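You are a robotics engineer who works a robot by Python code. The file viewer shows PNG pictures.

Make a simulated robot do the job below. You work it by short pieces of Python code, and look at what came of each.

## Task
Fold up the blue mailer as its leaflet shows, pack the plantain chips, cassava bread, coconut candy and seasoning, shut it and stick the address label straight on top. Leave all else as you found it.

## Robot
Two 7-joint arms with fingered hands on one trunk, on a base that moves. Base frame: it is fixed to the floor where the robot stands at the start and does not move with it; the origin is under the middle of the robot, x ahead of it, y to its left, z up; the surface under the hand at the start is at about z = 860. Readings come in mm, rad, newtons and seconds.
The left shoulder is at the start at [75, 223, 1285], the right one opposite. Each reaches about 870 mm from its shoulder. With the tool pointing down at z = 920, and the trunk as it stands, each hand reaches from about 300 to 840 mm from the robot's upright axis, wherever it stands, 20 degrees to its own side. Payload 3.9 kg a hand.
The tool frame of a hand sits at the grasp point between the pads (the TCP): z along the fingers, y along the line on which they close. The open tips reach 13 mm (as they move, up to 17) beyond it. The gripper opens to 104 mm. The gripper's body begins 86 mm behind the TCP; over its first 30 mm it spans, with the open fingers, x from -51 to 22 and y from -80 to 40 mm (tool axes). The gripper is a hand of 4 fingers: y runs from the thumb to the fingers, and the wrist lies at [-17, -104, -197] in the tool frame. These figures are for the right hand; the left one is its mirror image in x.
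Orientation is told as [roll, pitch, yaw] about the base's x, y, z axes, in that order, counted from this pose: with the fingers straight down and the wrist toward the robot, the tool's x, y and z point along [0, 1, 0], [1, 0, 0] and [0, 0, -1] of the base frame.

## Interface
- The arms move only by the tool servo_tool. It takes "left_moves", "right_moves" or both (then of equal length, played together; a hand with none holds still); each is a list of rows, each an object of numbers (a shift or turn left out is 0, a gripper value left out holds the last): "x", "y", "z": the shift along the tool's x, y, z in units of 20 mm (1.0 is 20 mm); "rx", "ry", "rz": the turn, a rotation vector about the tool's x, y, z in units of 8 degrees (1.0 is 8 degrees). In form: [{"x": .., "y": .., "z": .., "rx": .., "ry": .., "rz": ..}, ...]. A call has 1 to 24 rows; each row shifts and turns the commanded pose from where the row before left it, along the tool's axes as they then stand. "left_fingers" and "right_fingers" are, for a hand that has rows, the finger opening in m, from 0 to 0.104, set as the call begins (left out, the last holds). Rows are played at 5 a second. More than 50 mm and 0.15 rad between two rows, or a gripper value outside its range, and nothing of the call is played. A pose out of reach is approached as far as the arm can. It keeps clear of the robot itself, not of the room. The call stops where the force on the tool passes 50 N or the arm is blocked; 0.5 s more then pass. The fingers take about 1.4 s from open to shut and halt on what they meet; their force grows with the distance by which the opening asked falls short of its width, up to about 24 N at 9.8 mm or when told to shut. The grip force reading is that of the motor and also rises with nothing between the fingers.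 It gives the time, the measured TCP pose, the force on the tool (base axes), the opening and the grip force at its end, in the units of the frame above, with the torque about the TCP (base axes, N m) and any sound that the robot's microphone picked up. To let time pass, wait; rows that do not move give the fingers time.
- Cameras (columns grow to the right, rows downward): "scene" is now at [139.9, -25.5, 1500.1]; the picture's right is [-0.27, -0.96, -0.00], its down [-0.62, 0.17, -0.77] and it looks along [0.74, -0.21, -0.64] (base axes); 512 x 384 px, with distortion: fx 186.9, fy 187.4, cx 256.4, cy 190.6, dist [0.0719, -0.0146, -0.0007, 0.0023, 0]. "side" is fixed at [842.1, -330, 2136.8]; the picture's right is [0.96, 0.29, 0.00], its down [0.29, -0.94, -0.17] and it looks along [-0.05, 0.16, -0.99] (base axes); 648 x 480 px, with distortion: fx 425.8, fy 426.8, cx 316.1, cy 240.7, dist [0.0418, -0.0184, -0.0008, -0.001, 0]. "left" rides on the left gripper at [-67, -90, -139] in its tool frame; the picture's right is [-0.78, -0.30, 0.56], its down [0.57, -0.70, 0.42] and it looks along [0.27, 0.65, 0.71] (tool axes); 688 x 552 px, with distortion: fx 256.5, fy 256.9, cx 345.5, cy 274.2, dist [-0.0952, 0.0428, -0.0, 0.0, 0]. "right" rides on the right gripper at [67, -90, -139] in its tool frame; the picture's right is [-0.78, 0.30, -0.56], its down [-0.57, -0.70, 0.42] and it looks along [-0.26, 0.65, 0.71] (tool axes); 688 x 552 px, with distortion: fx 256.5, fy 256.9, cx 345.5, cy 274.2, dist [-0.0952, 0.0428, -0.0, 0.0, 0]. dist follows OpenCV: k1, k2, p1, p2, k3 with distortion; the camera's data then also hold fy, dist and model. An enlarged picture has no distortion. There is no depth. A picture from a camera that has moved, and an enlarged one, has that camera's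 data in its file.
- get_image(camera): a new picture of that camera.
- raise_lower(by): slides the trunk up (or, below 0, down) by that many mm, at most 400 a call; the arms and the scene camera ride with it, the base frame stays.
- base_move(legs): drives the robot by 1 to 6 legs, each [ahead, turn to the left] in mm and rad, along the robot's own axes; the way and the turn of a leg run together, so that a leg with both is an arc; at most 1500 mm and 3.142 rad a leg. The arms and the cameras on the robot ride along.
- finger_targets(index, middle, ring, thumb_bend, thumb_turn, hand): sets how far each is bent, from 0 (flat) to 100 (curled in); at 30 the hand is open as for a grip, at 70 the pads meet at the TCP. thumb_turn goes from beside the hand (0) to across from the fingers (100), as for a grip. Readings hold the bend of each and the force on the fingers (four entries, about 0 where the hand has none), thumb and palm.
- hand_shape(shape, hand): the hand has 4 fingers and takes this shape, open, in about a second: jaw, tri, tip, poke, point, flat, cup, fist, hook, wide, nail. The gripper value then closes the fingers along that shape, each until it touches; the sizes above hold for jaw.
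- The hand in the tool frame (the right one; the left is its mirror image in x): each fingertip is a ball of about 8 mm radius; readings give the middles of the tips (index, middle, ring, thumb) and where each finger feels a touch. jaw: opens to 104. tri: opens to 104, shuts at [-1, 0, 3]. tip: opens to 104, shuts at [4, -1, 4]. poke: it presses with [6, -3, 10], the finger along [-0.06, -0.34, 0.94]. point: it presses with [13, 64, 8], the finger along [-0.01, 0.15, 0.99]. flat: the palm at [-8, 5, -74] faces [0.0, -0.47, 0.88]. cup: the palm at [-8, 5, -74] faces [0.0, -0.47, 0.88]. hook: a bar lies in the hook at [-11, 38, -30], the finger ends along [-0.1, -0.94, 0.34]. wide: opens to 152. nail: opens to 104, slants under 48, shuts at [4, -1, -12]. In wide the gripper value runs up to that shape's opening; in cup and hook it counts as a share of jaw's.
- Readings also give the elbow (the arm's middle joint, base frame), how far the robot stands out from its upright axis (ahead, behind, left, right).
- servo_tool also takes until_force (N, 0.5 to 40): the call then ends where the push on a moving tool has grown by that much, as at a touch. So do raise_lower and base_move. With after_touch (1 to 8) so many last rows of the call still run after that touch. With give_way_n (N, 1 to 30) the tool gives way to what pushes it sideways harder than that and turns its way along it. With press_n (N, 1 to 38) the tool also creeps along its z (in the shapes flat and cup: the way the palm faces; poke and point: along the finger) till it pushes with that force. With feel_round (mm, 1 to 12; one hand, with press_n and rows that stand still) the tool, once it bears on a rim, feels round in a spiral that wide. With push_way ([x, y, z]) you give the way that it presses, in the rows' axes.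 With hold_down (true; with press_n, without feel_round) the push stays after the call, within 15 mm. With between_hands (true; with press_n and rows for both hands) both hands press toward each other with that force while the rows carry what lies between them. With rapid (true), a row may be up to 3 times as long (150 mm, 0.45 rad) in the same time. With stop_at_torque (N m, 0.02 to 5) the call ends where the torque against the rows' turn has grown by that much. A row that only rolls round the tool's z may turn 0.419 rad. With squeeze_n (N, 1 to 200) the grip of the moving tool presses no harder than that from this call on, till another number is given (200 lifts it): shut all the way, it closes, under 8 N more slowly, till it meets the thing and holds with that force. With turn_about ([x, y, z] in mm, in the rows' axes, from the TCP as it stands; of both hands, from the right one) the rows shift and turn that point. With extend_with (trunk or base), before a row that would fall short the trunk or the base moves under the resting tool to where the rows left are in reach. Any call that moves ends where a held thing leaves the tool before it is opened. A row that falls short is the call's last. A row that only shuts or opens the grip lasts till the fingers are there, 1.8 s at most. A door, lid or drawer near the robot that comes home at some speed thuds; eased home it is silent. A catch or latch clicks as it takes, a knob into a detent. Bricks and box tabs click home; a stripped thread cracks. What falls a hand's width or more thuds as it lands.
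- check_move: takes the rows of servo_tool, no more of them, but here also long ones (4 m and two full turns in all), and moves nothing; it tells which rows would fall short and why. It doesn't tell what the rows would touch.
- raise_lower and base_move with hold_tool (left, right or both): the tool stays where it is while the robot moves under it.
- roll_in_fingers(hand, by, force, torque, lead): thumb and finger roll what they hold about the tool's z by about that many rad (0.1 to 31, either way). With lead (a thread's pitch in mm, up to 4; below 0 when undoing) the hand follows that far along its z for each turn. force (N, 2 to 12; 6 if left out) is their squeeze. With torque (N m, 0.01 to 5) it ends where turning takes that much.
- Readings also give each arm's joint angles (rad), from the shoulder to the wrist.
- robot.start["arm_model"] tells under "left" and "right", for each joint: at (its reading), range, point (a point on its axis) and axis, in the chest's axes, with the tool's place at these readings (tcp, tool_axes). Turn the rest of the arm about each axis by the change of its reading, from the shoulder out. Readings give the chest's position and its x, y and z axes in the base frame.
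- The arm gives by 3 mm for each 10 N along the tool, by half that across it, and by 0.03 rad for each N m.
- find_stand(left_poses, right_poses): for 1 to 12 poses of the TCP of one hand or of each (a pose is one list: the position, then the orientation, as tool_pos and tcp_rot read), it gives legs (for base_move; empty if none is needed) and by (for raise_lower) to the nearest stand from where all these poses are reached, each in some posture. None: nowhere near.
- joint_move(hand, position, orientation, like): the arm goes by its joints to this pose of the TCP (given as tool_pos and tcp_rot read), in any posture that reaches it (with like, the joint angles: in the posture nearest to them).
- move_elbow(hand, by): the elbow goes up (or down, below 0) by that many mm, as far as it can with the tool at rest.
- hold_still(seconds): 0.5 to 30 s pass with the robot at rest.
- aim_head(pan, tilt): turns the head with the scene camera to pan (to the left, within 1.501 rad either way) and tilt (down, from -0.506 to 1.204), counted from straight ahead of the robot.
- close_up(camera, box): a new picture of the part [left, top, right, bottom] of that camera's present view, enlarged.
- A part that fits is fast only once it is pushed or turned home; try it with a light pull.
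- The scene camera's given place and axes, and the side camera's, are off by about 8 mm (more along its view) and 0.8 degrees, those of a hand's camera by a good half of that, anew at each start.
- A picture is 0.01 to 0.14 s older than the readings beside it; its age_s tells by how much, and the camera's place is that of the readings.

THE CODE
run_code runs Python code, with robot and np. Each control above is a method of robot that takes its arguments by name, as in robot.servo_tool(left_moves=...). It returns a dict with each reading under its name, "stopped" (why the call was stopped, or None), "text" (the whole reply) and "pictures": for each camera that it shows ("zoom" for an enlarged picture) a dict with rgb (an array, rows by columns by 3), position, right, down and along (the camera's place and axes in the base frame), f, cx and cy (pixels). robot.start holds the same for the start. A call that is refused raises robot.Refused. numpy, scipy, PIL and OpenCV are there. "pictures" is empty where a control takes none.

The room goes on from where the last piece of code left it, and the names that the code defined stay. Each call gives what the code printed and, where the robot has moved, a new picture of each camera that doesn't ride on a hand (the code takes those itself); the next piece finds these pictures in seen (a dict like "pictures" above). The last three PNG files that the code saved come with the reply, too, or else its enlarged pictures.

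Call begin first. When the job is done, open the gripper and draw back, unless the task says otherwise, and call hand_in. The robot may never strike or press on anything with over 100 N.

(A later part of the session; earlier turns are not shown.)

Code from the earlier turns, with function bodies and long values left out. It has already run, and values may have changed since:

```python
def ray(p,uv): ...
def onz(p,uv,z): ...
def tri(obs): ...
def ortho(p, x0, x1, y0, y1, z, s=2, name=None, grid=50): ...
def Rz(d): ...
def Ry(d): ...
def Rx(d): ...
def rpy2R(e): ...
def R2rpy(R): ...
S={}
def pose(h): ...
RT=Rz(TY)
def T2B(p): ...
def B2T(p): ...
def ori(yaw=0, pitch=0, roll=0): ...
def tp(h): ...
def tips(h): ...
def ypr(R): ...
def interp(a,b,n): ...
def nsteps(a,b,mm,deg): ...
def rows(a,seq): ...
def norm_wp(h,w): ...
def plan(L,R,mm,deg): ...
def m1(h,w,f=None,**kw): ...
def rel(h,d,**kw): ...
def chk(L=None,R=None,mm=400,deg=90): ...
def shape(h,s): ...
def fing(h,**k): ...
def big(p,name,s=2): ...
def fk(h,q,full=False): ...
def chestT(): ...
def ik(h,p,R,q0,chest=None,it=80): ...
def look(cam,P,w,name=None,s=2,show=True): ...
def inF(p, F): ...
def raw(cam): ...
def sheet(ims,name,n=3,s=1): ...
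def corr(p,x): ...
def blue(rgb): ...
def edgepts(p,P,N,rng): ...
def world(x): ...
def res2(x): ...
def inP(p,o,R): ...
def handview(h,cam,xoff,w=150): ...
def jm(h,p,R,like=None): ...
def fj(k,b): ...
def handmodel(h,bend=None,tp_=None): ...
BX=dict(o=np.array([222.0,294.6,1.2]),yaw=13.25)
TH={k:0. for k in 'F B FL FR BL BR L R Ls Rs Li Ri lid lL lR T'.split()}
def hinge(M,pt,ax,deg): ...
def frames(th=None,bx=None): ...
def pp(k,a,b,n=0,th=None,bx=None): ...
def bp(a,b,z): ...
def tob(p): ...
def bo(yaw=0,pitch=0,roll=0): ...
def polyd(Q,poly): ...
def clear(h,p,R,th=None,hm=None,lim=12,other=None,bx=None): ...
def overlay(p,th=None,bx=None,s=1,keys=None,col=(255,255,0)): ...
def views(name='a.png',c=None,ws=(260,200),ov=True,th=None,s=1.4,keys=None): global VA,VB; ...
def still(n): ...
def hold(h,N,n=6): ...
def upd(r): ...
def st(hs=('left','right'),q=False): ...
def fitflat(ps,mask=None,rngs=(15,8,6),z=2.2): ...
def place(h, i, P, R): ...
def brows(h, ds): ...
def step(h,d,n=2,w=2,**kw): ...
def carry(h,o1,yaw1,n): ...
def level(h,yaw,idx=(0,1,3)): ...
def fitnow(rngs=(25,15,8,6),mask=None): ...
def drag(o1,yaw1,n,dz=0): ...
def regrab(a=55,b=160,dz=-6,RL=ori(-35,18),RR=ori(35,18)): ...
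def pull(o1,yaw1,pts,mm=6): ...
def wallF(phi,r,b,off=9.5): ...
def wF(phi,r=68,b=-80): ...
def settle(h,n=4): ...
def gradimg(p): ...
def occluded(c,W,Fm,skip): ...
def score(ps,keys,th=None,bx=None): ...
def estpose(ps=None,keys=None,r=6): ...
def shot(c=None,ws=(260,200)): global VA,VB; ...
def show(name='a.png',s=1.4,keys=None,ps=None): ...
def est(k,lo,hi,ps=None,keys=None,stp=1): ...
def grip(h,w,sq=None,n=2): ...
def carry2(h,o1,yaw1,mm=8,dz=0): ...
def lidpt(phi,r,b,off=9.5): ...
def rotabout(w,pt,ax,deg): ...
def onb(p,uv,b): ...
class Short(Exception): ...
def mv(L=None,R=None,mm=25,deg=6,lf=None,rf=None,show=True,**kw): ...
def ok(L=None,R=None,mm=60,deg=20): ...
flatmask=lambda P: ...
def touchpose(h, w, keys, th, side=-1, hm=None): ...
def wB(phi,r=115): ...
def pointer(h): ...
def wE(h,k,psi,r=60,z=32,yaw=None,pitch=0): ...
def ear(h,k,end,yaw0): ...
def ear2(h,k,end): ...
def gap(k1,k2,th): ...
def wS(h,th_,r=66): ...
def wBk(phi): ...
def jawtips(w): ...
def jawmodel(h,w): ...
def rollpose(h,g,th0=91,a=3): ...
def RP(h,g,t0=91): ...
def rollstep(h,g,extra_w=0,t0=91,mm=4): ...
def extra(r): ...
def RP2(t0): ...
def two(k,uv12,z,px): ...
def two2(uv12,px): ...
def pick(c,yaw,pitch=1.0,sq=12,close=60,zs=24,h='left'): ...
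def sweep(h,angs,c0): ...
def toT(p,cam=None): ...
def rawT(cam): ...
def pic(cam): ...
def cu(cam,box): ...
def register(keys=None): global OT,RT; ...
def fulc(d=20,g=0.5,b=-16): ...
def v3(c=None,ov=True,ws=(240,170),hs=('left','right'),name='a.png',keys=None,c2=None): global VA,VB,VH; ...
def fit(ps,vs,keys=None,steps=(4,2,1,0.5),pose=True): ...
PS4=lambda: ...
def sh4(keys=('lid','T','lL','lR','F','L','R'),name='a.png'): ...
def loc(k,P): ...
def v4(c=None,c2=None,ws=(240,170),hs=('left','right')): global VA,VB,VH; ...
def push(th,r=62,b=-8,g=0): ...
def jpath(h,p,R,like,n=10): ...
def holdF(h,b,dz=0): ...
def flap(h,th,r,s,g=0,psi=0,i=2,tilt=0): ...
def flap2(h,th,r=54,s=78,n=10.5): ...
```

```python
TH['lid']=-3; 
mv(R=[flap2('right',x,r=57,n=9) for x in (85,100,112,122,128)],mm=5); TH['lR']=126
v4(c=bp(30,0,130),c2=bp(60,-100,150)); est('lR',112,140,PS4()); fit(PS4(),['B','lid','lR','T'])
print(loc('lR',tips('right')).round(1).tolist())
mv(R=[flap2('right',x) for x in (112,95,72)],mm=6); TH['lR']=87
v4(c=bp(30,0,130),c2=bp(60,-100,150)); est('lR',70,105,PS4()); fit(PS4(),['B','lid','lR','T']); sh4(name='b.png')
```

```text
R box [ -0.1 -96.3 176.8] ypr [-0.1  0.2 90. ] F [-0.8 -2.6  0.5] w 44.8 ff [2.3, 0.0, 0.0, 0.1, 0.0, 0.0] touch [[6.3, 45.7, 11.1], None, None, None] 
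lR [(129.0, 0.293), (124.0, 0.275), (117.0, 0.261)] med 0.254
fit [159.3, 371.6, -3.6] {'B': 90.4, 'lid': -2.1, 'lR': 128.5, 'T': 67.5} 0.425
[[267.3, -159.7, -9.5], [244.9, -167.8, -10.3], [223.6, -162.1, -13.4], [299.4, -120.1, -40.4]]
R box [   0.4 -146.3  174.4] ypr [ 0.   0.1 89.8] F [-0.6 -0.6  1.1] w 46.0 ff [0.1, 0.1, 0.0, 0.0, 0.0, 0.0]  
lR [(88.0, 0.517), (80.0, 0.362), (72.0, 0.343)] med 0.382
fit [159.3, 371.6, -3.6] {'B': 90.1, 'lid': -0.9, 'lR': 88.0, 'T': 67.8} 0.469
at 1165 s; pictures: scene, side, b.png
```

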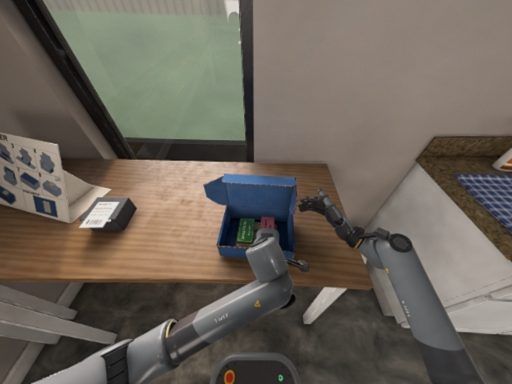

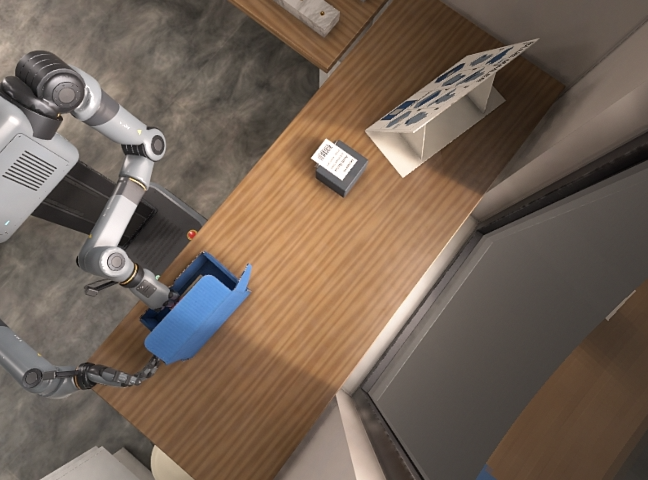

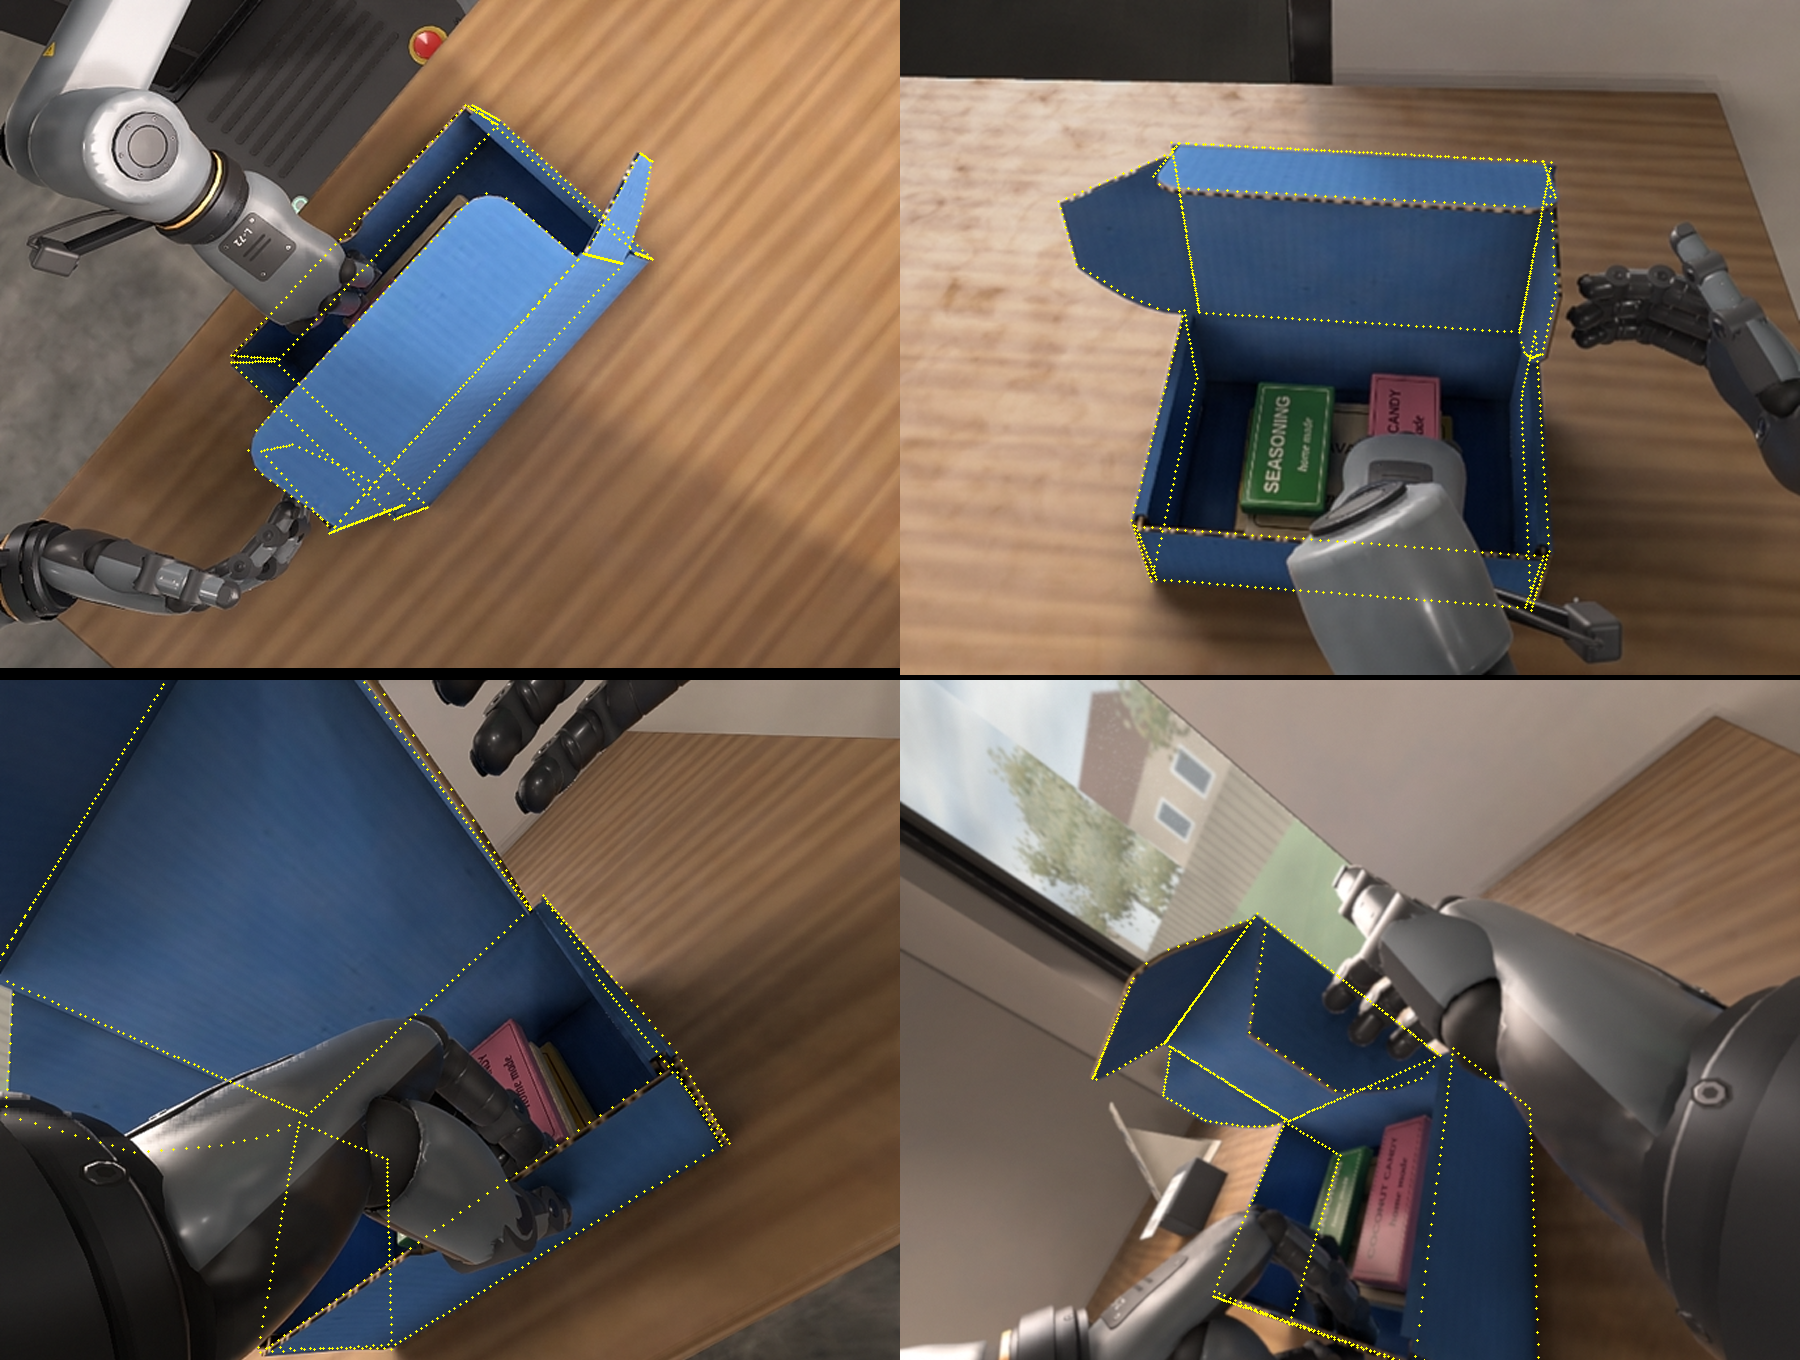

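```python
TH['lR']=87
def unhold(h,w=30,up=80):
    step(h,[0,0,5],n=2,w=1); print(np.round(np.array(S[h+'_wrist_force'])@RT,1)); grip(h,w); rel(h,[0,0,up],mm=15)
unhold('left')
WL=[(bp(-60,200,170),bo(-20,10)),(bp(40,330,200),bo(-10,10,-50))]
WR=[(bp(-10,-260,180),bo(0,0,70)),(bp(-70,-220,170),bo(10,5,20))]
for a,b in zip(WL,WR): print(clear('left',*a,lim=30),'|',clear('right',*b,lim=30))
ok(L=WL,R=WR); mv(L=WL,R=WR,mm=22)
shape('right','jaw'); grip('right',34); shape('left','flat'); fing('left',index=44,middle=45,ring=48); settle('left'); print(S['left_fingertips'])
shot(bp(30,0,130)); VH={}; fit(PS4(),['B','lid','lL','lR','F','T'])
w0=flap('left',TH['lL'],44,44,g=10); hr=holdF('right',45)
ok(R=[holdF('right',-80,80),holdF('right',45,70),hr]); ok(L=[(w0[0]+[0,80,10],w0[1]),w0]+[flap2('left',x) for x in (60,90,128)]); print(clear('left',*w0,lim=20))
```

```text
[ 0.6 -0.3  7.8]
L box [-81.1 -46.7  59.2] ypr [0.3 0.2 0. ] F [ 1.   0.1 -0.3] w 31.4 ff [0.1, 0.1, 0.0, 0.0, 0.0, 0.0]  
L box [-82.6 -47.6 133.2] ypr [ 0.3 -0.2 -0.1] F [0.6 0.7 0.2] w 31.4 ff [0.0, 0.0, 0.0, 0.0, 0.1, 0.1]  
 | 
 | 
CHK every row is in reach | left fingertips at the last pose, as now bent (base frame): [[707.0, -142.0, 1070.0], [716.0, -132.0, 1056.0], [727.0, -121.0, 1043.0], [674.0, -110.0, 1056.0]] | right fingertips at the last pose, as now bent (base frame): [[407.0, -578.0, 1036.0], [398.0, -596.0, 1025.0], [394.0, -618.0, 1023.0], [420.0, -570.0, 1094.0]]
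L box [ 40.  333.3 201.3] ypr [ -9.9  10.4 -49.8] F [-0.6  0.5  0.1] w 31.4 ff [0.0, 0.0, 0.0, 0.0, 0.0, 0.0]  
R box [ -70.9 -218.9  172.9] ypr [10.   5.  20.1] F [-0.4 -0.6  0.3] w 46.0 ff [0.0, 0.0, 0.0, 0.0, 0.0, 0.0]  
R box [ -71.7 -221.4  172.7] ypr [10.   4.9 20.1] F [ 0.6 -0.7 -0.1] w 32.7 ff [0.0, 0.0, 0.0, 0.0, 0.0, 0.0]  
[[-11.0, 41.9, 3.9], [11.0, 41.3, 4.3], [33.0, 36.7, 0.9], [-41.6, 55.8, -46.1]]
fit [159.3, 371.6, -3.6] {'B': 90.1, 'lid': -0.9, 'lL': 18.5, 'lR': 88.5, 'F': 88.5, 'T': 67.8} 0.566
CHK right hand would fall short: row 3, 4, 5, 6, 7, 8 (row 3: joint 1, 2 at its end (1 is at the shoulder); short by 41.0 mm and 0.122 rad; another posture of the arm reaches the last pose; with extend_with the robot looks for a place from which the rows are in reach) | right fingertips at the last pose, as now bent (base frame): [[490.0, -333.0, 915.0], [481.0, -351.0, 915.0], [473.0, -371.0, 918.0], [
CHK every row is in reach | left fingertips at the last pose, as now bent (base frame): [[588.0, -340.0, 1045.0], [588.0, -340.0, 1023.0], [585.0, -335.0, 1001.0], [622.0, -300.0, 1075.0]]
lL:ring3 11
at 1184 s; pictures: scene, side, 1678_zoom.png, 1681_zoom.png
```

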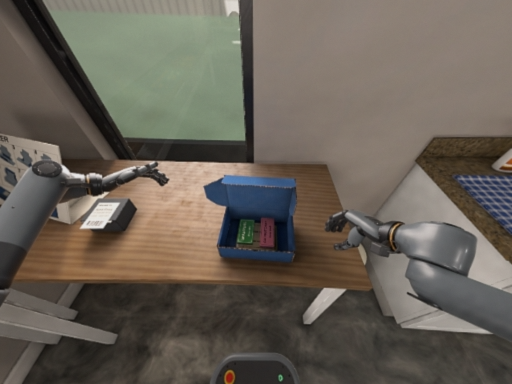

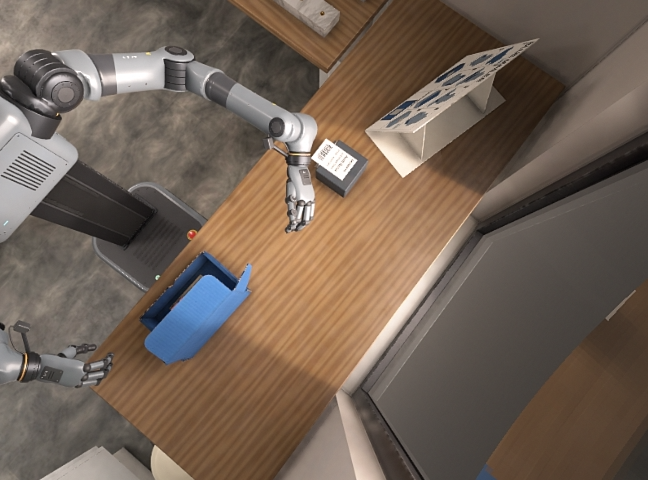

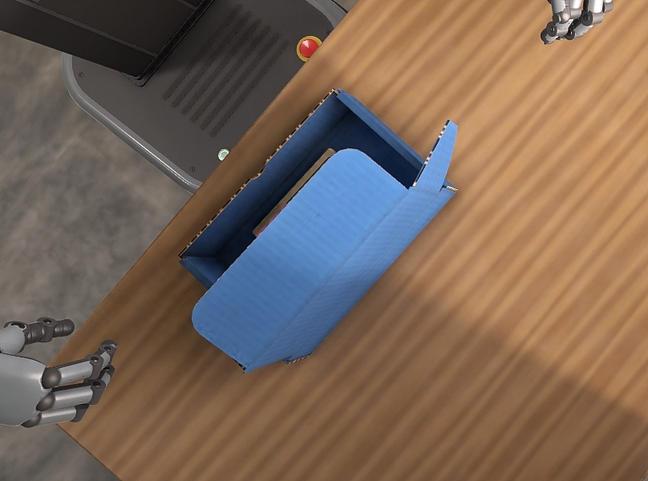

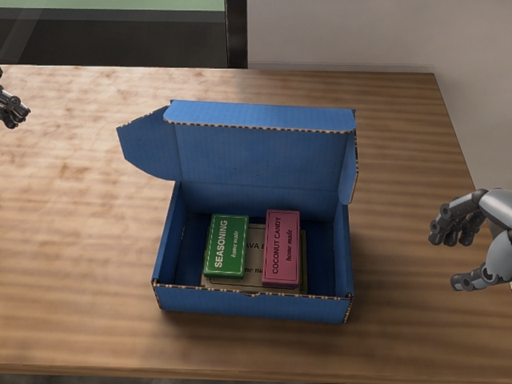

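```python
st(['right'],True)
r=upd(robot.move_elbow(hand='right',by=-120)); extra(r); st(['right'],True)
WR=[(bp(-60,-100,135),bo(10,5)),(bp(-70,45,125),bo(0,3)),holdF('right',45,60)]
for w in WR: print(clear('right',*w,lim=25))
ok(R=WR+[hr])
```

```text
R box [ -71.6 -221.5  172.6] ypr [10.   4.9 20.1] F [1.3 0.1 0.8] w 32.7 ff [0.0, 0.1, 0.0, 0.1, 0.0, 0.1]  q [-0.57, 1.55, -0.04, 2.5, 0.56, -0.51, 1.23] elb [-310. -136.  444.]
  >> right hand out of reach, approached as far as the arm can: row 1
R box [ -71.8 -221.8  172.4] ypr [10.   4.9 20.1] F [-1.2  0.2  0.3] w 32.7 ff [0.1, 0.1, 0.1, 0.0, 0.0, 0.0]  q [-0.54, 1.51, -0.07, 2.5, 0.58, -0.54, 1.18] elb [-312. -134.  436.]
lR:ring1 12


CHK right hand would fall short: row 3, 4, 5, 6, 7, 8 (row 3: joint 1, 2 at its end (1 is at the shoulder); short by 27.0 mm and 0.07 rad; another posture of the arm reaches the last pose; with extend_with the robot looks for a place from which the rows are in reach) | right fingertips at the last pose, as now bent (base frame): [[490.0, -333.0, 915.0], [481.0, -351.0, 915.0], [473.0, -371.0, 918.0], [4
at 1185 s; pictures: scene, side
```

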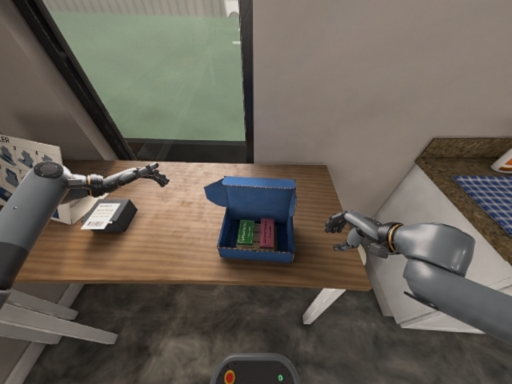

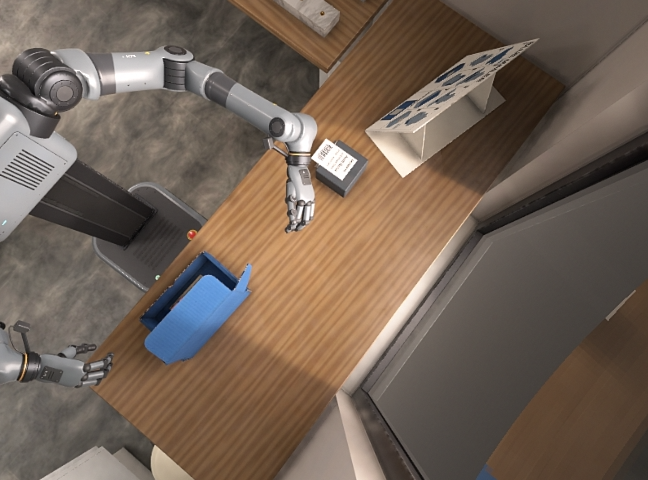

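```python
w=(bp(10,-270,140),bo(15,8)); print(clear('right',*w,lim=40)); ok(R=w); mv(R=w)
r=upd(robot.move_elbow(hand='right',by=-140)); extra(r); st(['right'],True)
WR=[(bp(-60,-220,128),bo(18,5)),(bp(-72,-100,122),bo(18,5)),(bp(-76,45,122),bo(5,3)),holdF('right',45,55)]
for w in WR: print(clear('right',*w,lim=25))
ok(R=WR+[hr])
```

```text
CHK every row is in reach | right fingertips at the last pose, as now bent (base frame): [[446.0, -652.0, 999.0], [443.0, -671.0, 999.0], [439.0, -692.0, 1002.0], [394.0, -653.0, 993.0]]
R box [  10.3 -268.4  138.6] ypr [15.4  7.8 -0.2] F [-0.2  0.5 -1.1] w 32.7 ff [0.0, 0.0, 0.1, 0.0, 0.0, 0.0]  
R box [   9.5 -267.3  139.1] ypr [15.4  8.  -0.1] F [ 1.3  0.  -0.1] w 32.7 ff [0.1, 0.1, 0.0, 0.1, 0.1, 0.1]  q [-0.18, 0.95, -0.2, 2.29, 0.49, -1.0, 0.53] elb [-291.  -78.  274.]

lR:ring1 20


CHK every row is in reach | right fingertips at the last pose, as now bent (base frame): [[491.0, -336.0, 917.0], [483.0, -354.0, 917.0], [474.0, -373.0, 919.0], [441.0, -323.0, 917.0]]
at 1188 s; pictures: scene, side
```

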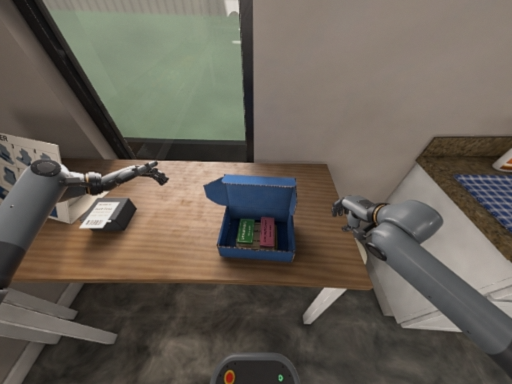

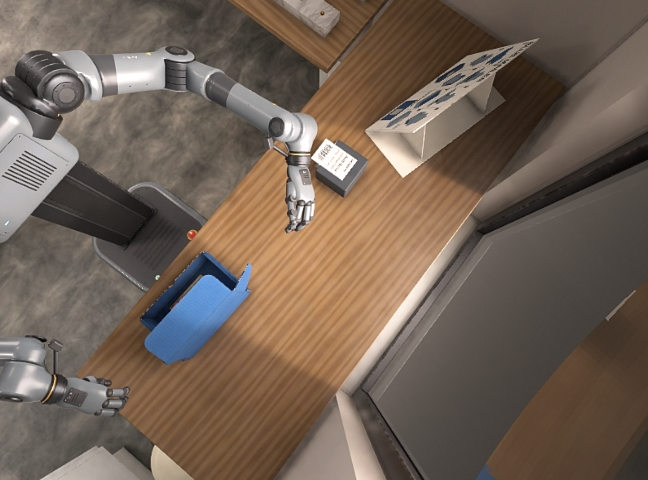

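```python
TH['F']=87.5
mv(R=WR,mm=20); mv(R=holdF('right',45,2),mm=12)
grip('right',0,sq=24); hold('right',18,8)
mv(L=[(w0[0]+[0,70,15],w0[1]),w0],mm=16); st(['left'],True)
mv(L=[flap('left',x,45,43) for x in (18,28,40,52,62)],mm=5)
TH['lL']=48; TH['lid']=6; TH['B']=91
v4(c=bp(30,0,130),c2=bp(60,120,150)); est('lid',-3,25,PS4(),keys=['lid','T','lR']); est('lL',25,80,PS4()); fit(PS4(),['B','lid','lL','T']); sh4()
print(loc('lL',tips('left')).round(1).tolist())
```

```text
R box [-81.2  45.4 116.5] ypr [-0.1 -0.  -0.1] F [0.3 0.1 0.3] w 32.7 ff [0.0, 0.0, 0.0, 0.0, 0.0, 0.0]  
R box [-85.9  44.9  59. ] ypr [-0.1  0.1  0.3] F [ 0.1 -0.1 -0.5] w 32.7 ff [0.0, 0.0, 0.0, 0.1, 0.1, 0.1]  
R box [-85.5  45.   59.1] ypr [0.2 0.1 0.3] F [-0.8  0.2 -0.5] w 0.0 ff [11.8, 5.7, 4.6, 0.0, 22.0, 0.1] touch [[7.1, 1.9, 4.4], [-11.0, 2.2, 4.4], [-29.4, 1.4, 0.3], [0.2, -0.9, 2.8]] 
R box [-84.6  44.8  57. ] ypr [0.1 0.8 0.5] F [-2.1 -3.2 17. ] w 0.0 ff [13.8, 6.9, 4.9, 0.0, 25.9, 0.1] touch [[6.5, 1.6, 3.8], [-10.8, 1.8, 3.3], [-29.5, 1.1, 1.3], [-1.6, -1.6, 2.3]] 
L box [ 52.3 164.5 158.9] ypr [  0.3  -0.2 -89.8] F [-0.5  0.6 -0.1] w 46.0 ff [0.1, 0.0, 0.0, 0.0, 0.0, 0.0]  
L box [ 52.3 164.5 158.9] ypr [  0.3  -0.2 -89.8] F [-0.5  0.6 -0.1] w 46.0 ff [0.1, 0.0, 0.0, 0.0, 0.0, 0.0]  q [0.13, 0.51, -0.06, 1.56, 2.01, -0.92, 0.12] elb [-218.  740.  199.]
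L box [ 10.1 147.3 162.5] ypr [  0.2   0.2 -90.1] F [ 1.6  2.4 -0.7] w 46.0 ff [0.0, 2.2, 1.0, 0.0, 0.1, 0.0] touch [None, [17.0, 40.8, 13.1], [37.1, 35.4, 8.1], None] 
lid [(4.0, 0.461)] med 0.207
lL [(55.0, 0.533), (42.0, 0.268), (30.0, 0.209)] med 0.239
fit [159.8, 371.6, -3.6] {'B': 90.3, 'lid': 5.2, 'lL': 55.5, 'T': 67.2} 0.446
[[256.4, 148.2, -12.0], [234.6, 150.1, -10.2], [213.3, 158.1, -9.7], [285.5, 163.0, -62.7]]
at 1204 s; pictures: scene, side, a.png
```

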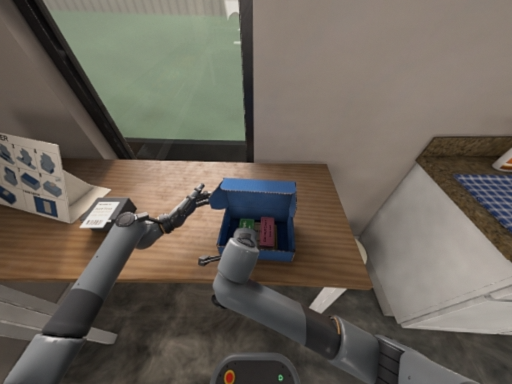

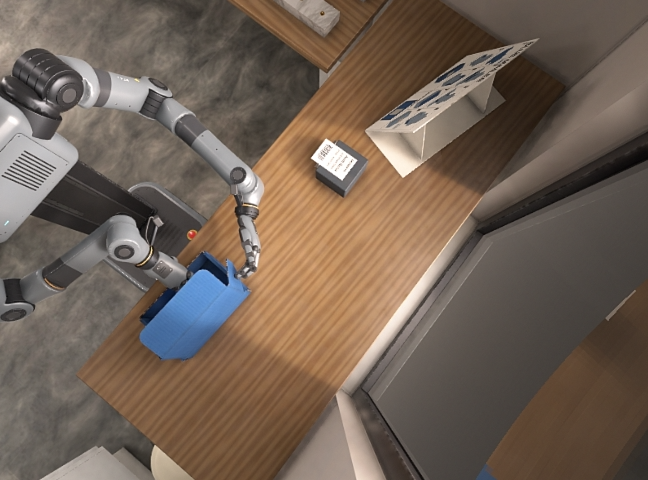

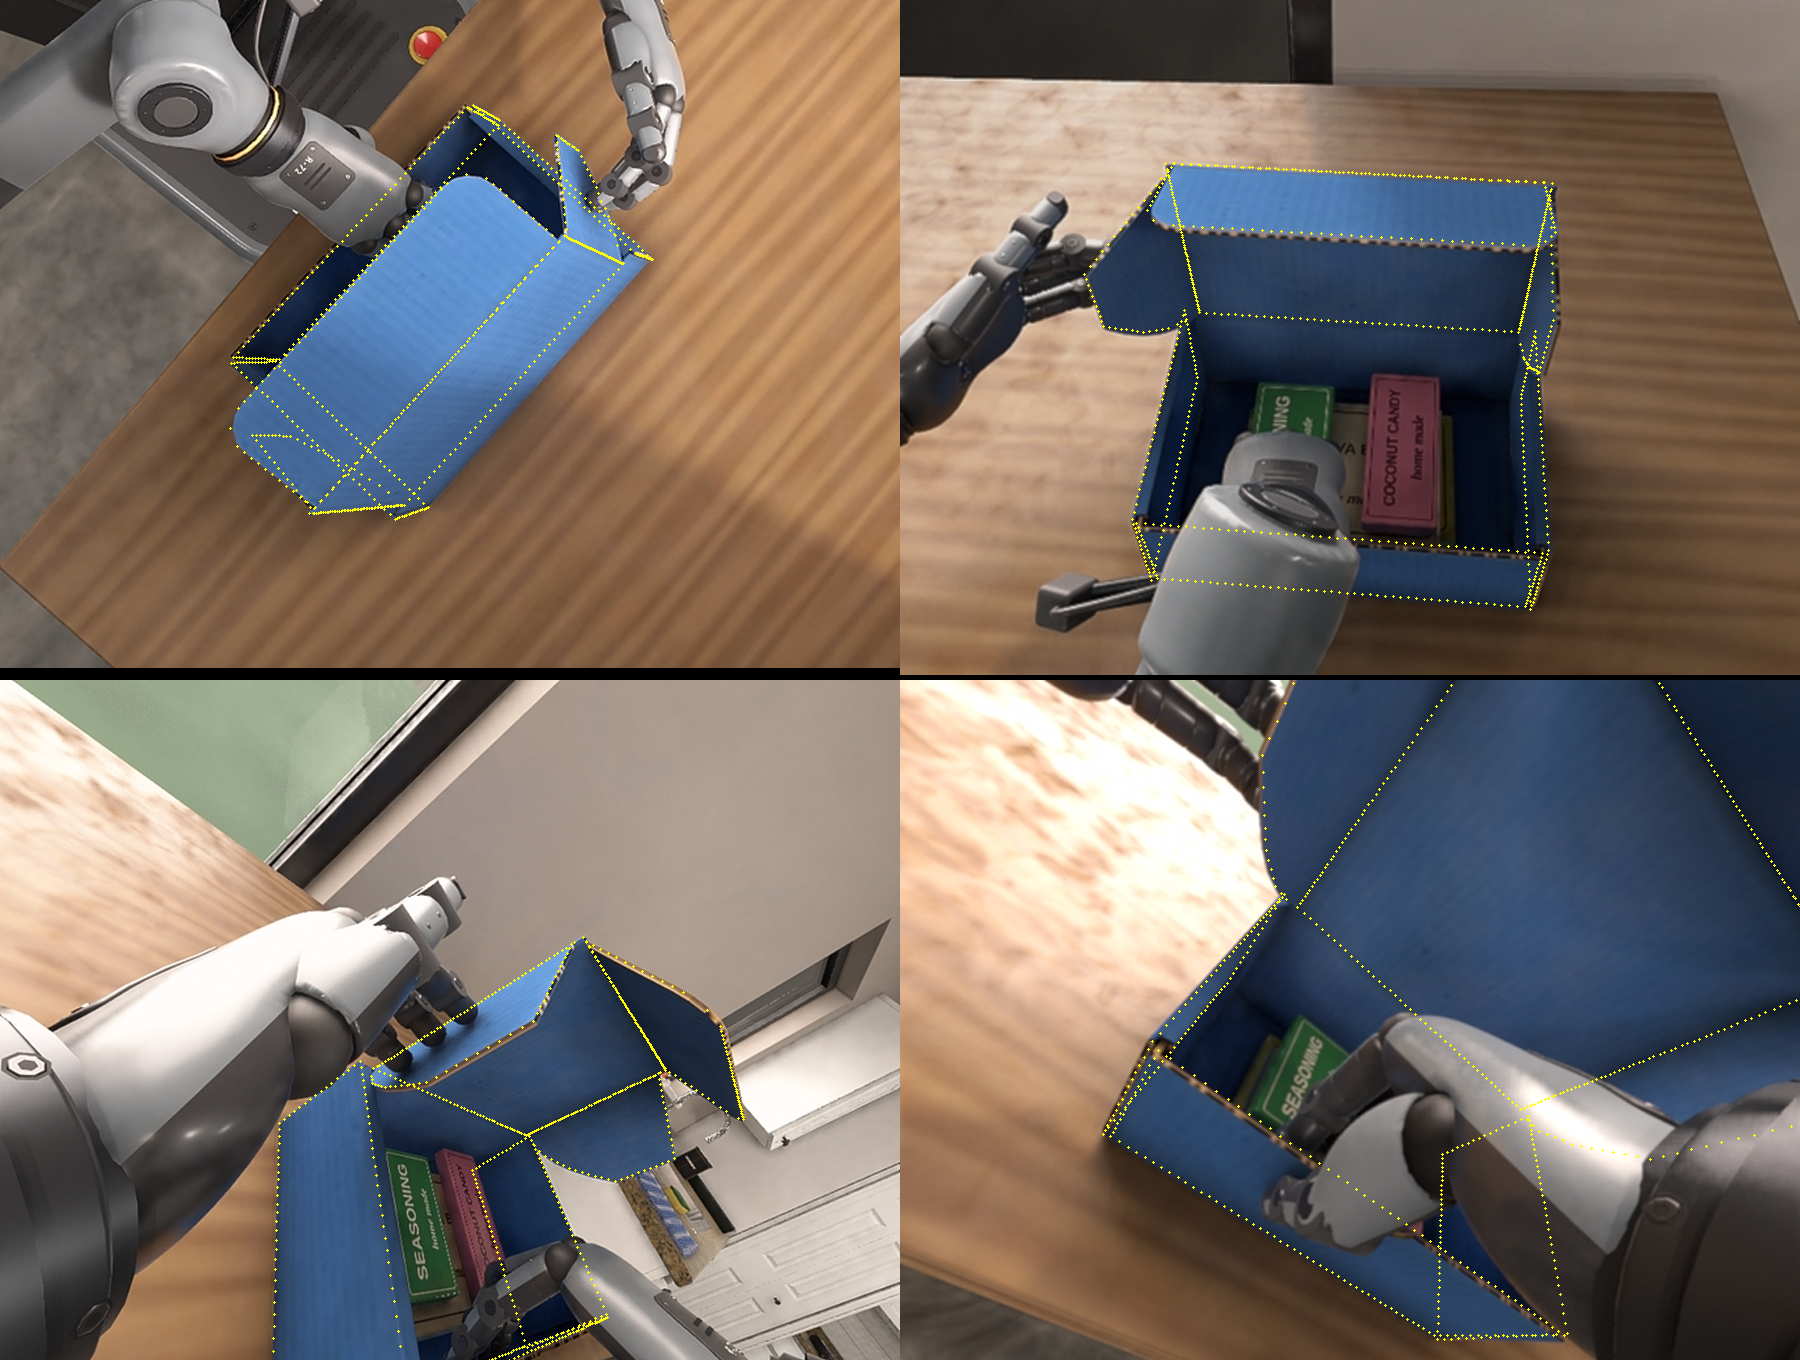

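```python
mv(L=[flap2('left',62,42,72),flap2('left',75,48,76)],mm=5)
TH['lid']=3; mv(L=[flap2('left',x,r=52,n=10) for x in (88,100)],mm=5)
TH['lid']=-2; mv(L=[flap2('left',x,r=57,n=9) for x in (112,122,127)],mm=5); TH['lL']=126
v4(c=bp(30,0,130),c2=bp(60,100,150)); est('lL',112,140,PS4()); fit(PS4(),['B','lid','lL','T'])
print(loc('lL',tips('left')).round(1).tolist())
mv(L=[flap2('left',x) for x in (112,95,68)],mm=6); TH['lL']=87
v4(c=bp(30,0,130),c2=bp(60,100,150)); est('lL',70,105,PS4()); fit(PS4(),['B','lid','lL','T']); sh4(name='b.png')
```

```text
L box [-11.3 142.1 166.8] ypr [  0.   -0.3 -90. ] F [0.8 2.7 0.4] w 46.0 ff [0.0, 2.9, 0.0, 0.1, 0.0, 0.1] touch [None, [16.0, 42.9, 13.8], None, None] 
L box [-20.9 119.6 169.9] ypr [ -0.1  -0.4 -90.2] F [-0.4  1.4  0.3] w 45.3 ff [0.4, 1.3, 0.0, 0.0, 0.1, 0.0] touch [[-15.3, 43.0, 12.1], [7.1, 36.0, 14.0], None, None] 
L box [ -4.7  92.1 176. ] ypr [ -0.1   0.3 -90.1] F [-1.2  1.8  0. ] w 43.5 ff [2.0, 0.1, 0.0, 0.0, 0.0, 0.1] touch [[-7.3, 50.9, 10.7], None, None, None] 
lL [(128.0, 0.379), (124.0, 0.371), (112.0, 0.273)] med 0.326
fit [159.8, 371.6, -3.6] {'B': 92.7, 'lid': -9.0, 'lL': 128.0, 'T': 69.8} 0.447
[[263.5, 167.4, -8.3], [240.1, 173.7, -11.5], [218.5, 169.3, -14.0], [294.5, 132.3, -43.9]]
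L box [  5.3 149.1 179.9] ypr [ -0.2   0.2 -89.7] F [ 0.1 -0.7  0.1] w 45.9 ff [0.0, 0.0, 0.0, 0.0, 0.1, 0.0]  
lL [(87.0, 0.403), (73.0, 0.21)] med 0.262
fit [159.8, 371.6, -3.4] {'B': 89.8, 'lid': -0.2, 'lL': 87.5, 'T': 66.2} 0.456
at 1213 s; pictures: scene, side, b.png
```

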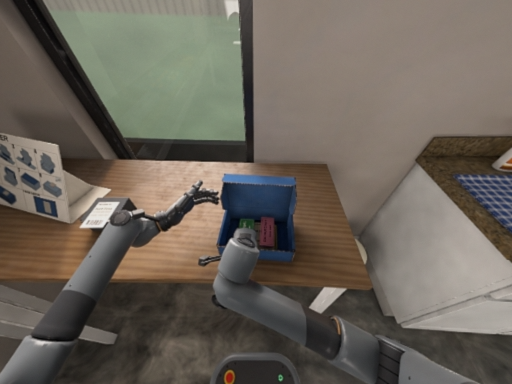

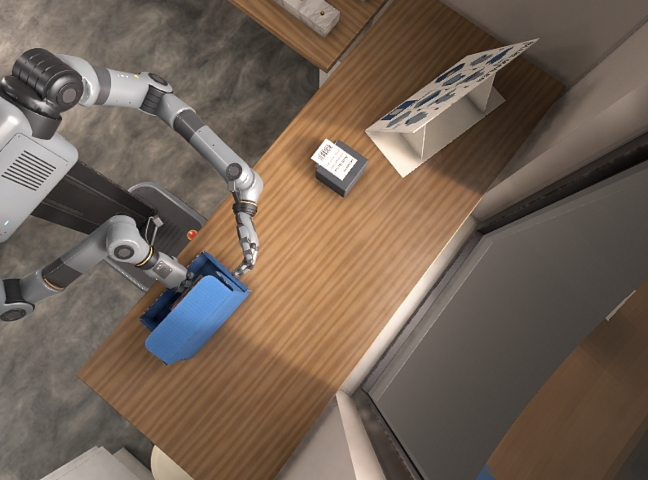

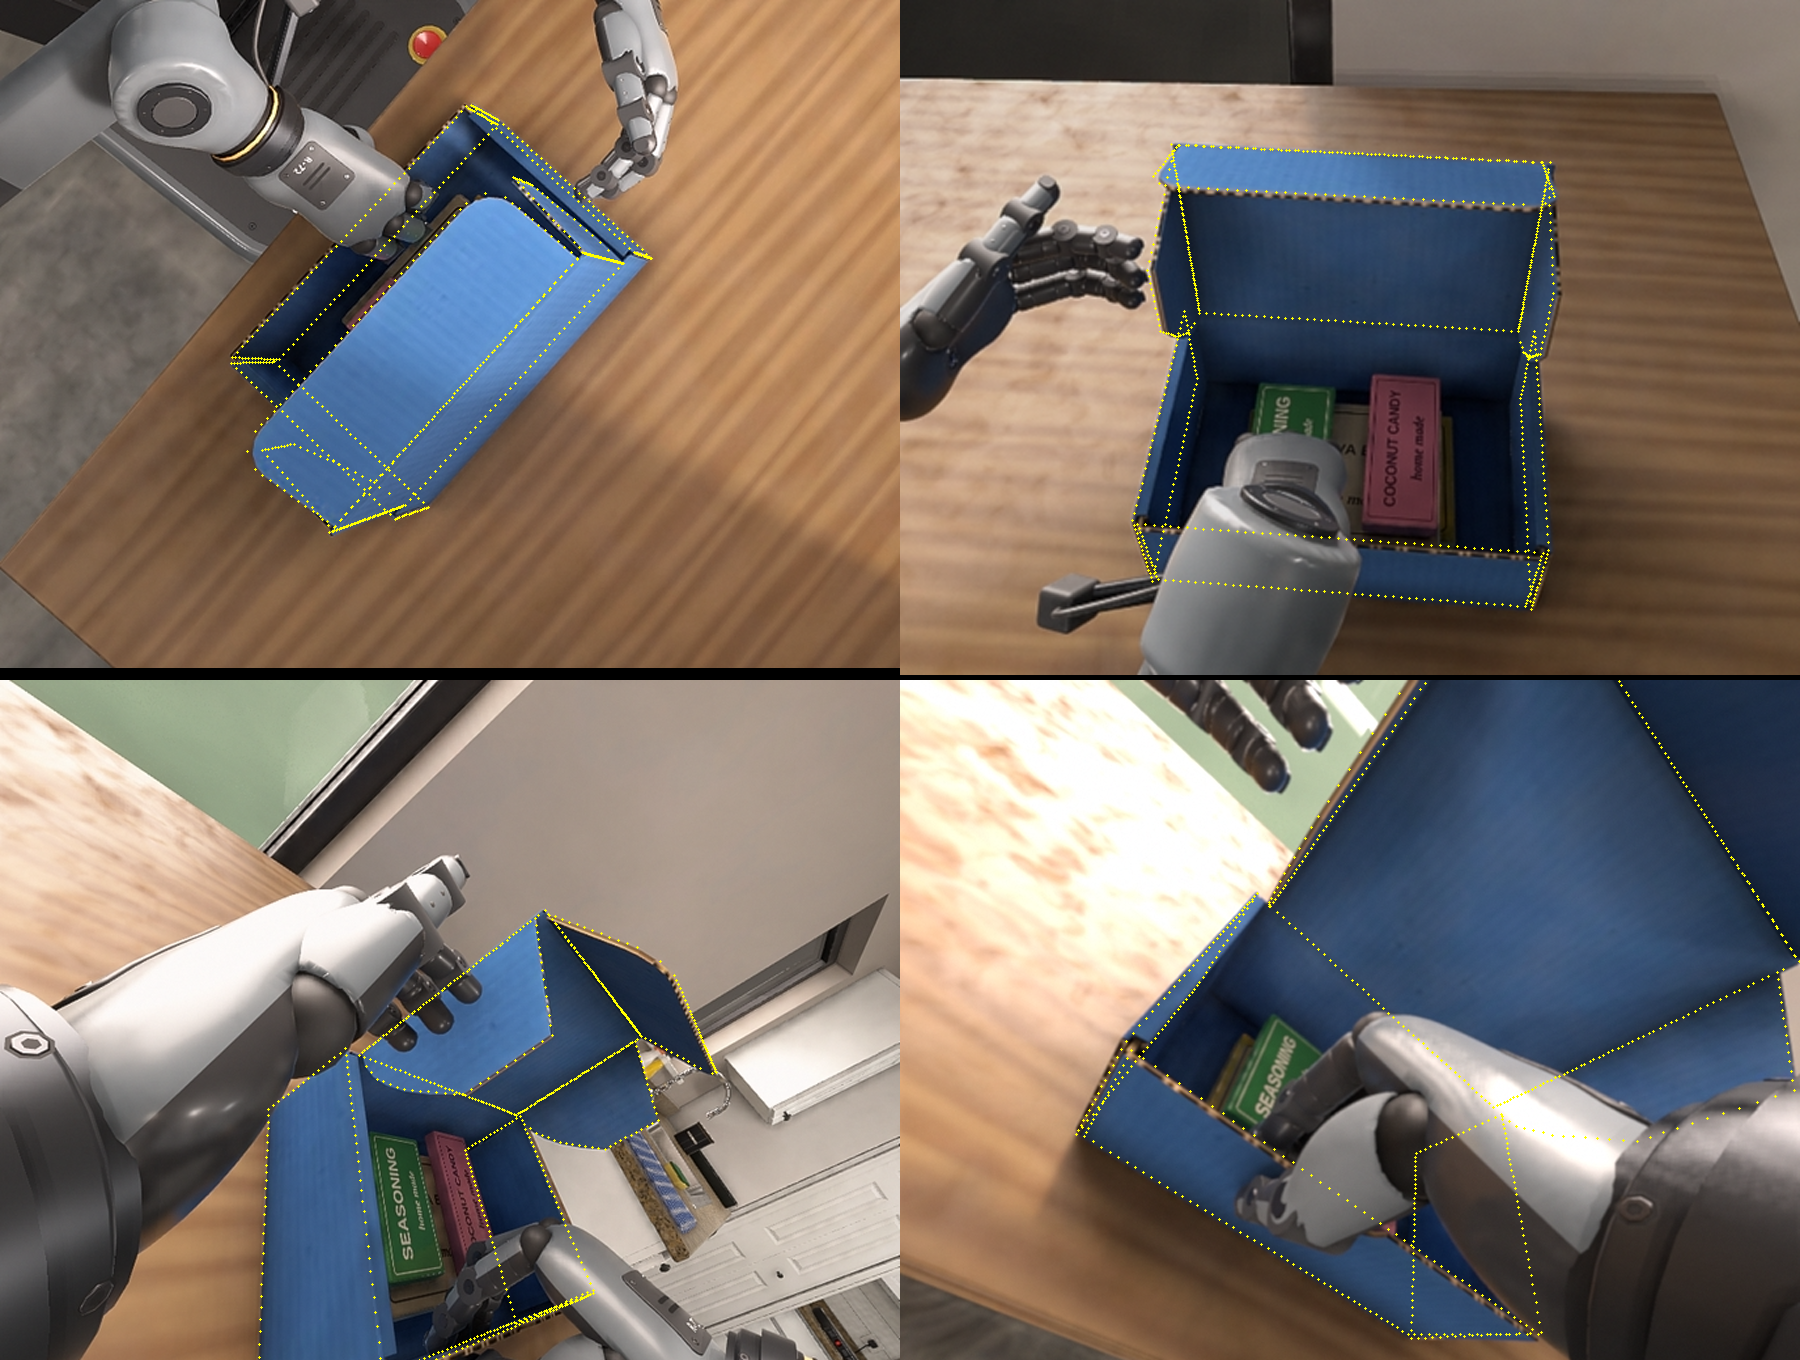

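```python
TH.update(B=90,lid=-0.5,T=67,lL=87,lR=87)
def lidpose(phi,w,pitch,s=138,b=25,yaw=0,g=0,th=None):
    th={**(th or {}),'lid':phi}; R=bo(yaw,pitch); t=jawtips(w)[1]; P=pp('lid',165+s,b,-9.5-g,th=th); return (P-R@t,R)
for phi,pitches in ((0,(-10,0,10,20)),(20,(0,10,20)),(40,(10,20,30)),(55,(20,30,40))):
    for pt in pitches:
        w=lidpose(phi,104,pt); q,e1,e2,m=ik('right',*w,S['right_joint angles'])
        print(phi,pt,tob(w[0]).round(),clear('right',*w,th={'lid':phi},hm=jawmodel('right',104),lim=15),q.round(2).tolist(),round(m,2))
def back(b=92,z=35,g=2,roll=-55,yaw=12,th=None):
    R=bo(yaw,0,roll); w=place('left',1,pp('B',81.5+z,b,-9.5,th=th),R); w,i=touchpose('left',w,['B'],th or {},side=-1); return (w[0]+g*Rz(BX['yaw'])[:,0],R),i
for yaw in (0,-12,-25):
    w,i=back(yaw=yaw); q,e1,e2,m=ik('left',*w,S['left_joint angles']); print(yaw,tob(w[0]).round(),i,clear('left',*w,lim=15),q.round(2).tolist(),round(m,2))
```

```text
0 -10 [ 32.  36. 237.] lid:idx2 -8, T:idx2 -6 [1.18, 0.64, -1.11, 1.92, 0.87, -1.66, 1.48] 0.35
0 0 [ 31.  36. 227.] lid:idx2 -9, T:idx2 -9 [0.8, 0.36, -0.88, 1.93, 0.28, -1.82, 1.22] 0.19
0 10 [ 31.  36. 216.] lid:idx2 -8, T:idx2 -10 [0.54, 0.15, -0.81, 1.92, -0.2, -1.71, 0.99] 0.3
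0 20 [ 33.  36. 206.] lid:idx2 -6, T:idx1 -10 [0.41, 0.14, -0.86, 1.92, -0.46, -1.54, 1.0] 0.47
20 0 [-17.  36. 222.] lid:idx2 -5, T:idx2 -5 [0.58, 0.16, -0.82, 2.02, -0.02, -1.92, 1.04] 0.08
20 10 [-17.  36. 211.] lid:idx2 -8, T:idx2 -6 [0.35, 0.02, -0.83, 2.01, -0.42, -1.73, 0.88] 0.27
20 20 [-15.  36. 201.] lid:idx2 -9, T:idx2 -9 [0.24, 0.06, -0.9, 2.0, -0.62, -1.54, 0.93] 0.46
40 10 [-60.  36. 190.] lid:idx2 -2, T:idx2 -1 [0.15, -0.04, -0.91, 2.06, -0.6, -1.68, 0.83] 0.32
40 20 [-58.  36. 180.] lid:idx2 -5, T:idx2 -5 [0.06, 0.04, -0.98, 2.05, -0.77, -1.49, 0.93] 0.44
40 30 [-54.  36. 170.] lid:idx2 -8, T:idx2 -6 [0.03, 0.14, -1.04, 2.01, -0.95, -1.34, 1.1] 0.51
55 20 [-84.  36. 155.] lid:idx2 -1, T:idx2 0 [-0.04, 0.07, -1.04, 2.05, -0.86, -1.44, 0.98] 0.46
55 30 [-80.  36. 145.] lid:idx2 -3, T:idx2 -3 [-0.06, 0.17, -1.09, 2.0, -1.03, -1.31, 1.17] 0.52
55 40 [-75.  36. 136.] lid:idx2 -7, T:idx2 -6 [-0.04, 0.24, -1.11, 1.9, -1.22, -1.23, 1.39] 0.61
0 [58. 90. 48.] (np.float64(-0.1932432014039207), 'B', 'idx1', array([166., 125.])) floor:ring3 14, B:idx1 2, lid:th2 -1, BL:idx1 2, L:idx1 0, Ls:idx1 4, Li:idx1 5, lL:th2 -1, table:ring3 13 [0.22, 0.61, -0.53, 1.68, 1.23, -0.56, 0.49] 0.84
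-12 [57. 97. 48.] (np.float64(0.2999999999999752), 'B', 'mid3', array([116.,  92.])) B:mid3 2, lid:th2 4, BL:idx1 8, L:idx1 7, Ls:idx1 10, Li:idx1 11, lL:th2 4, table:ring3 13 [0.3, 0.52, -0.38, 1.51, 1.48, -0.86, 0.11] 0.92
-25 [ 60. 105.  48.] (np.float64(0.2999999999999752), 'B', 'mid3', array([116.,  92.])) B:mid3 2, lid:th2 9, L:idx1 14, lL:th2 9, table:ring3 13 [0.46, 0.46, -0.33, 1.26, 1.61, -1.13, -0.15] 0.86
at 1213 s; pictures: none, as the robot has not moved
```

```python
unhold('right',up=70)
mv(L=(bp(30,260,150),bo(-15,0,-65)),mm=20)
r=upd(robot.raise_lower(by=60,hold_tool='both')); extra(r)
ok(R=(bp(-95,30,180),bo(8,20))); mv(R=(bp(-95,30,180),bo(8,20)))
fing('right',index=47,middle=47,ring=49,thumb_bend=14,thumb_turn=100); settle('right'); print(S['right_fingertips'],S['right_bend'])
def lidpose(phi,pitch,s=140,b=20,yaw=0,g=0,th=None):
    th={**(th or {}),'lid':phi}; w=place('right',1,pp('lid',165+s,b,-9.5,th=th),bo(yaw,pitch)); w,i=touchpose('right',w,['lid'],th,side=-1)
    return (w[0]-g*frames(th)['lid'][:3,2],w[1]),i
for phi,pitches in ((0,(5,12,20)),(20,(15,25)),(40,(20,30)),(55,(25,35))):
    for pt in pitches:
        w,i=lidpose(phi,pt,s=143); q,e1,e2,m=ik('right',*w,S['right_joint angles'])
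        print(phi,pt,tob(w[0]).round(),i,clear('right',*w,th={'lid':phi},lim=15),q.round(2).tolist(),round(m,2))
```

```text
[ 0.4 -0.7  8.7]
R box [-84.6  45.3  56.8] ypr [-0.1  0.5  0.4] F [-0.  -0.2 -0.2] w 29.9 ff [0.0, 0.1, 0.1, 0.0, 0.0, 0.0]  
R box [-84.6  46.1 124.2] ypr [-0.1  0.1  0.5] F [-0.4 -0.6  0. ] w 30.2 ff [0.1, 0.0, 0.0, 0.0, 0.1, 0.0]  
L box [ 28.9 259.6 151.2] ypr [-15.   -0.  -64.9] F [ 0.2 -0.4  0.2] w 45.9 ff [0.0, 0.0, 0.0, 0.0, 0.0, 0.0]  
CHK every row is in reach | right fingertips at the last pose, as now bent (base frame): [[471.0, -341.0, 1046.0], [466.0, -360.0, 1046.0], [459.0, -379.0, 1050.0], [426.0, -337.0, 1031.0]]
R box [-96.3  29.4 182. ] ypr [ 8.1 19.9 -0.1] F [ 0.2 -0.5  0.2] w 30.2 ff [0.1, 0.0, 0.1, 0.1, 0.0, 0.1]  
[[9.2, 37.6, 4.2], [-11.5, 37.2, 3.8], [-33.0, 35.3, 0.2], [1.0, -73.5, -3.7]] [47.0, 47.0, 49.0, 11.0, 96.0]
0 5 [164.  31. 228.] (np.float64(-110.6324211493637), 'lid', 'th3', array([306.,  32.])) lid:th3 -0, T:th3 7 [0.87, 0.3, -0.87, 1.43, 0.21, -1.39, 1.11] 0.62
0 12 [163.  31. 224.] (np.float64(-109.54027708236548), 'lid', 'th3', array([292.,  32.])) lid:th3 -0, T:th2 9 [0.79, 0.29, -0.87, 1.47, 0.02, -1.33, 1.14] 0.68
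0 20 [161.  31. 219.] (np.float64(-106.28912419594253), 'lid', 'th3', array([277.,  32.])) lid:th3 -0, T:th1 6 [0.7, 0.28, -0.89, 1.5, -0.19, -1.25, 1.2] 0.68
20 15 [107.  32. 254.] (np.float64(-109.30105483338177), 'lid', 'th3', array([325.,  33.])) lid:th3 -0, T:th3 -0 [0.65, 0.26, -0.84, 1.72, -0.13, -1.48, 1.1] 0.53
20 25 [110.  32. 248.] (np.float64(-110.63242114936372), 'lid', 'th3', array([306.,  33.])) lid:th3 0, T:th3 7 [0.55, 0.25, -0.87, 1.71, -0.38, -1.34, 1.15] 0.65
40 20 [-39.  32. 191.] (np.float64(-0.2541434635208428), 'lid', 'ring3', array([312.,  -1.])) lid:ring3 0, T:th2 2 [0.09, 0.15, -0.98, 1.96, -0.72, -1.4, 1.07] 0.55
40 30 [-37.  32. 186.] (np.float64(-0.9460012911222957), 'lid', 'ring3', array([312.,  -1.])) lid:ring3 0, T:th2 -3 [0.05, 0.21, -1.03, 1.91, -0.93, -1.27, 1.23] 0.61
55 25 [-66.  31. 162.] (np.float64(0.3000000000000267), 'lid', 'mid3', array([308.,  20.])) lid:mid3 -0, T:ring3 6 [-0.02, 0.2, -1.06, 1.93, -0.91, -1.29, 1.21] 0.59
55 35 [-63.  31. 156.] (np.float64(-0.25414346352081263), 'lid', 'ring3', array([312.,  -2.])) lid:ring3 -0, T:th2 2 [-0.03, 0.26, -1.09, 1.84, -1.12, -1.21, 1.41] 0.66
at 1225 s; pictures: scene, side
```

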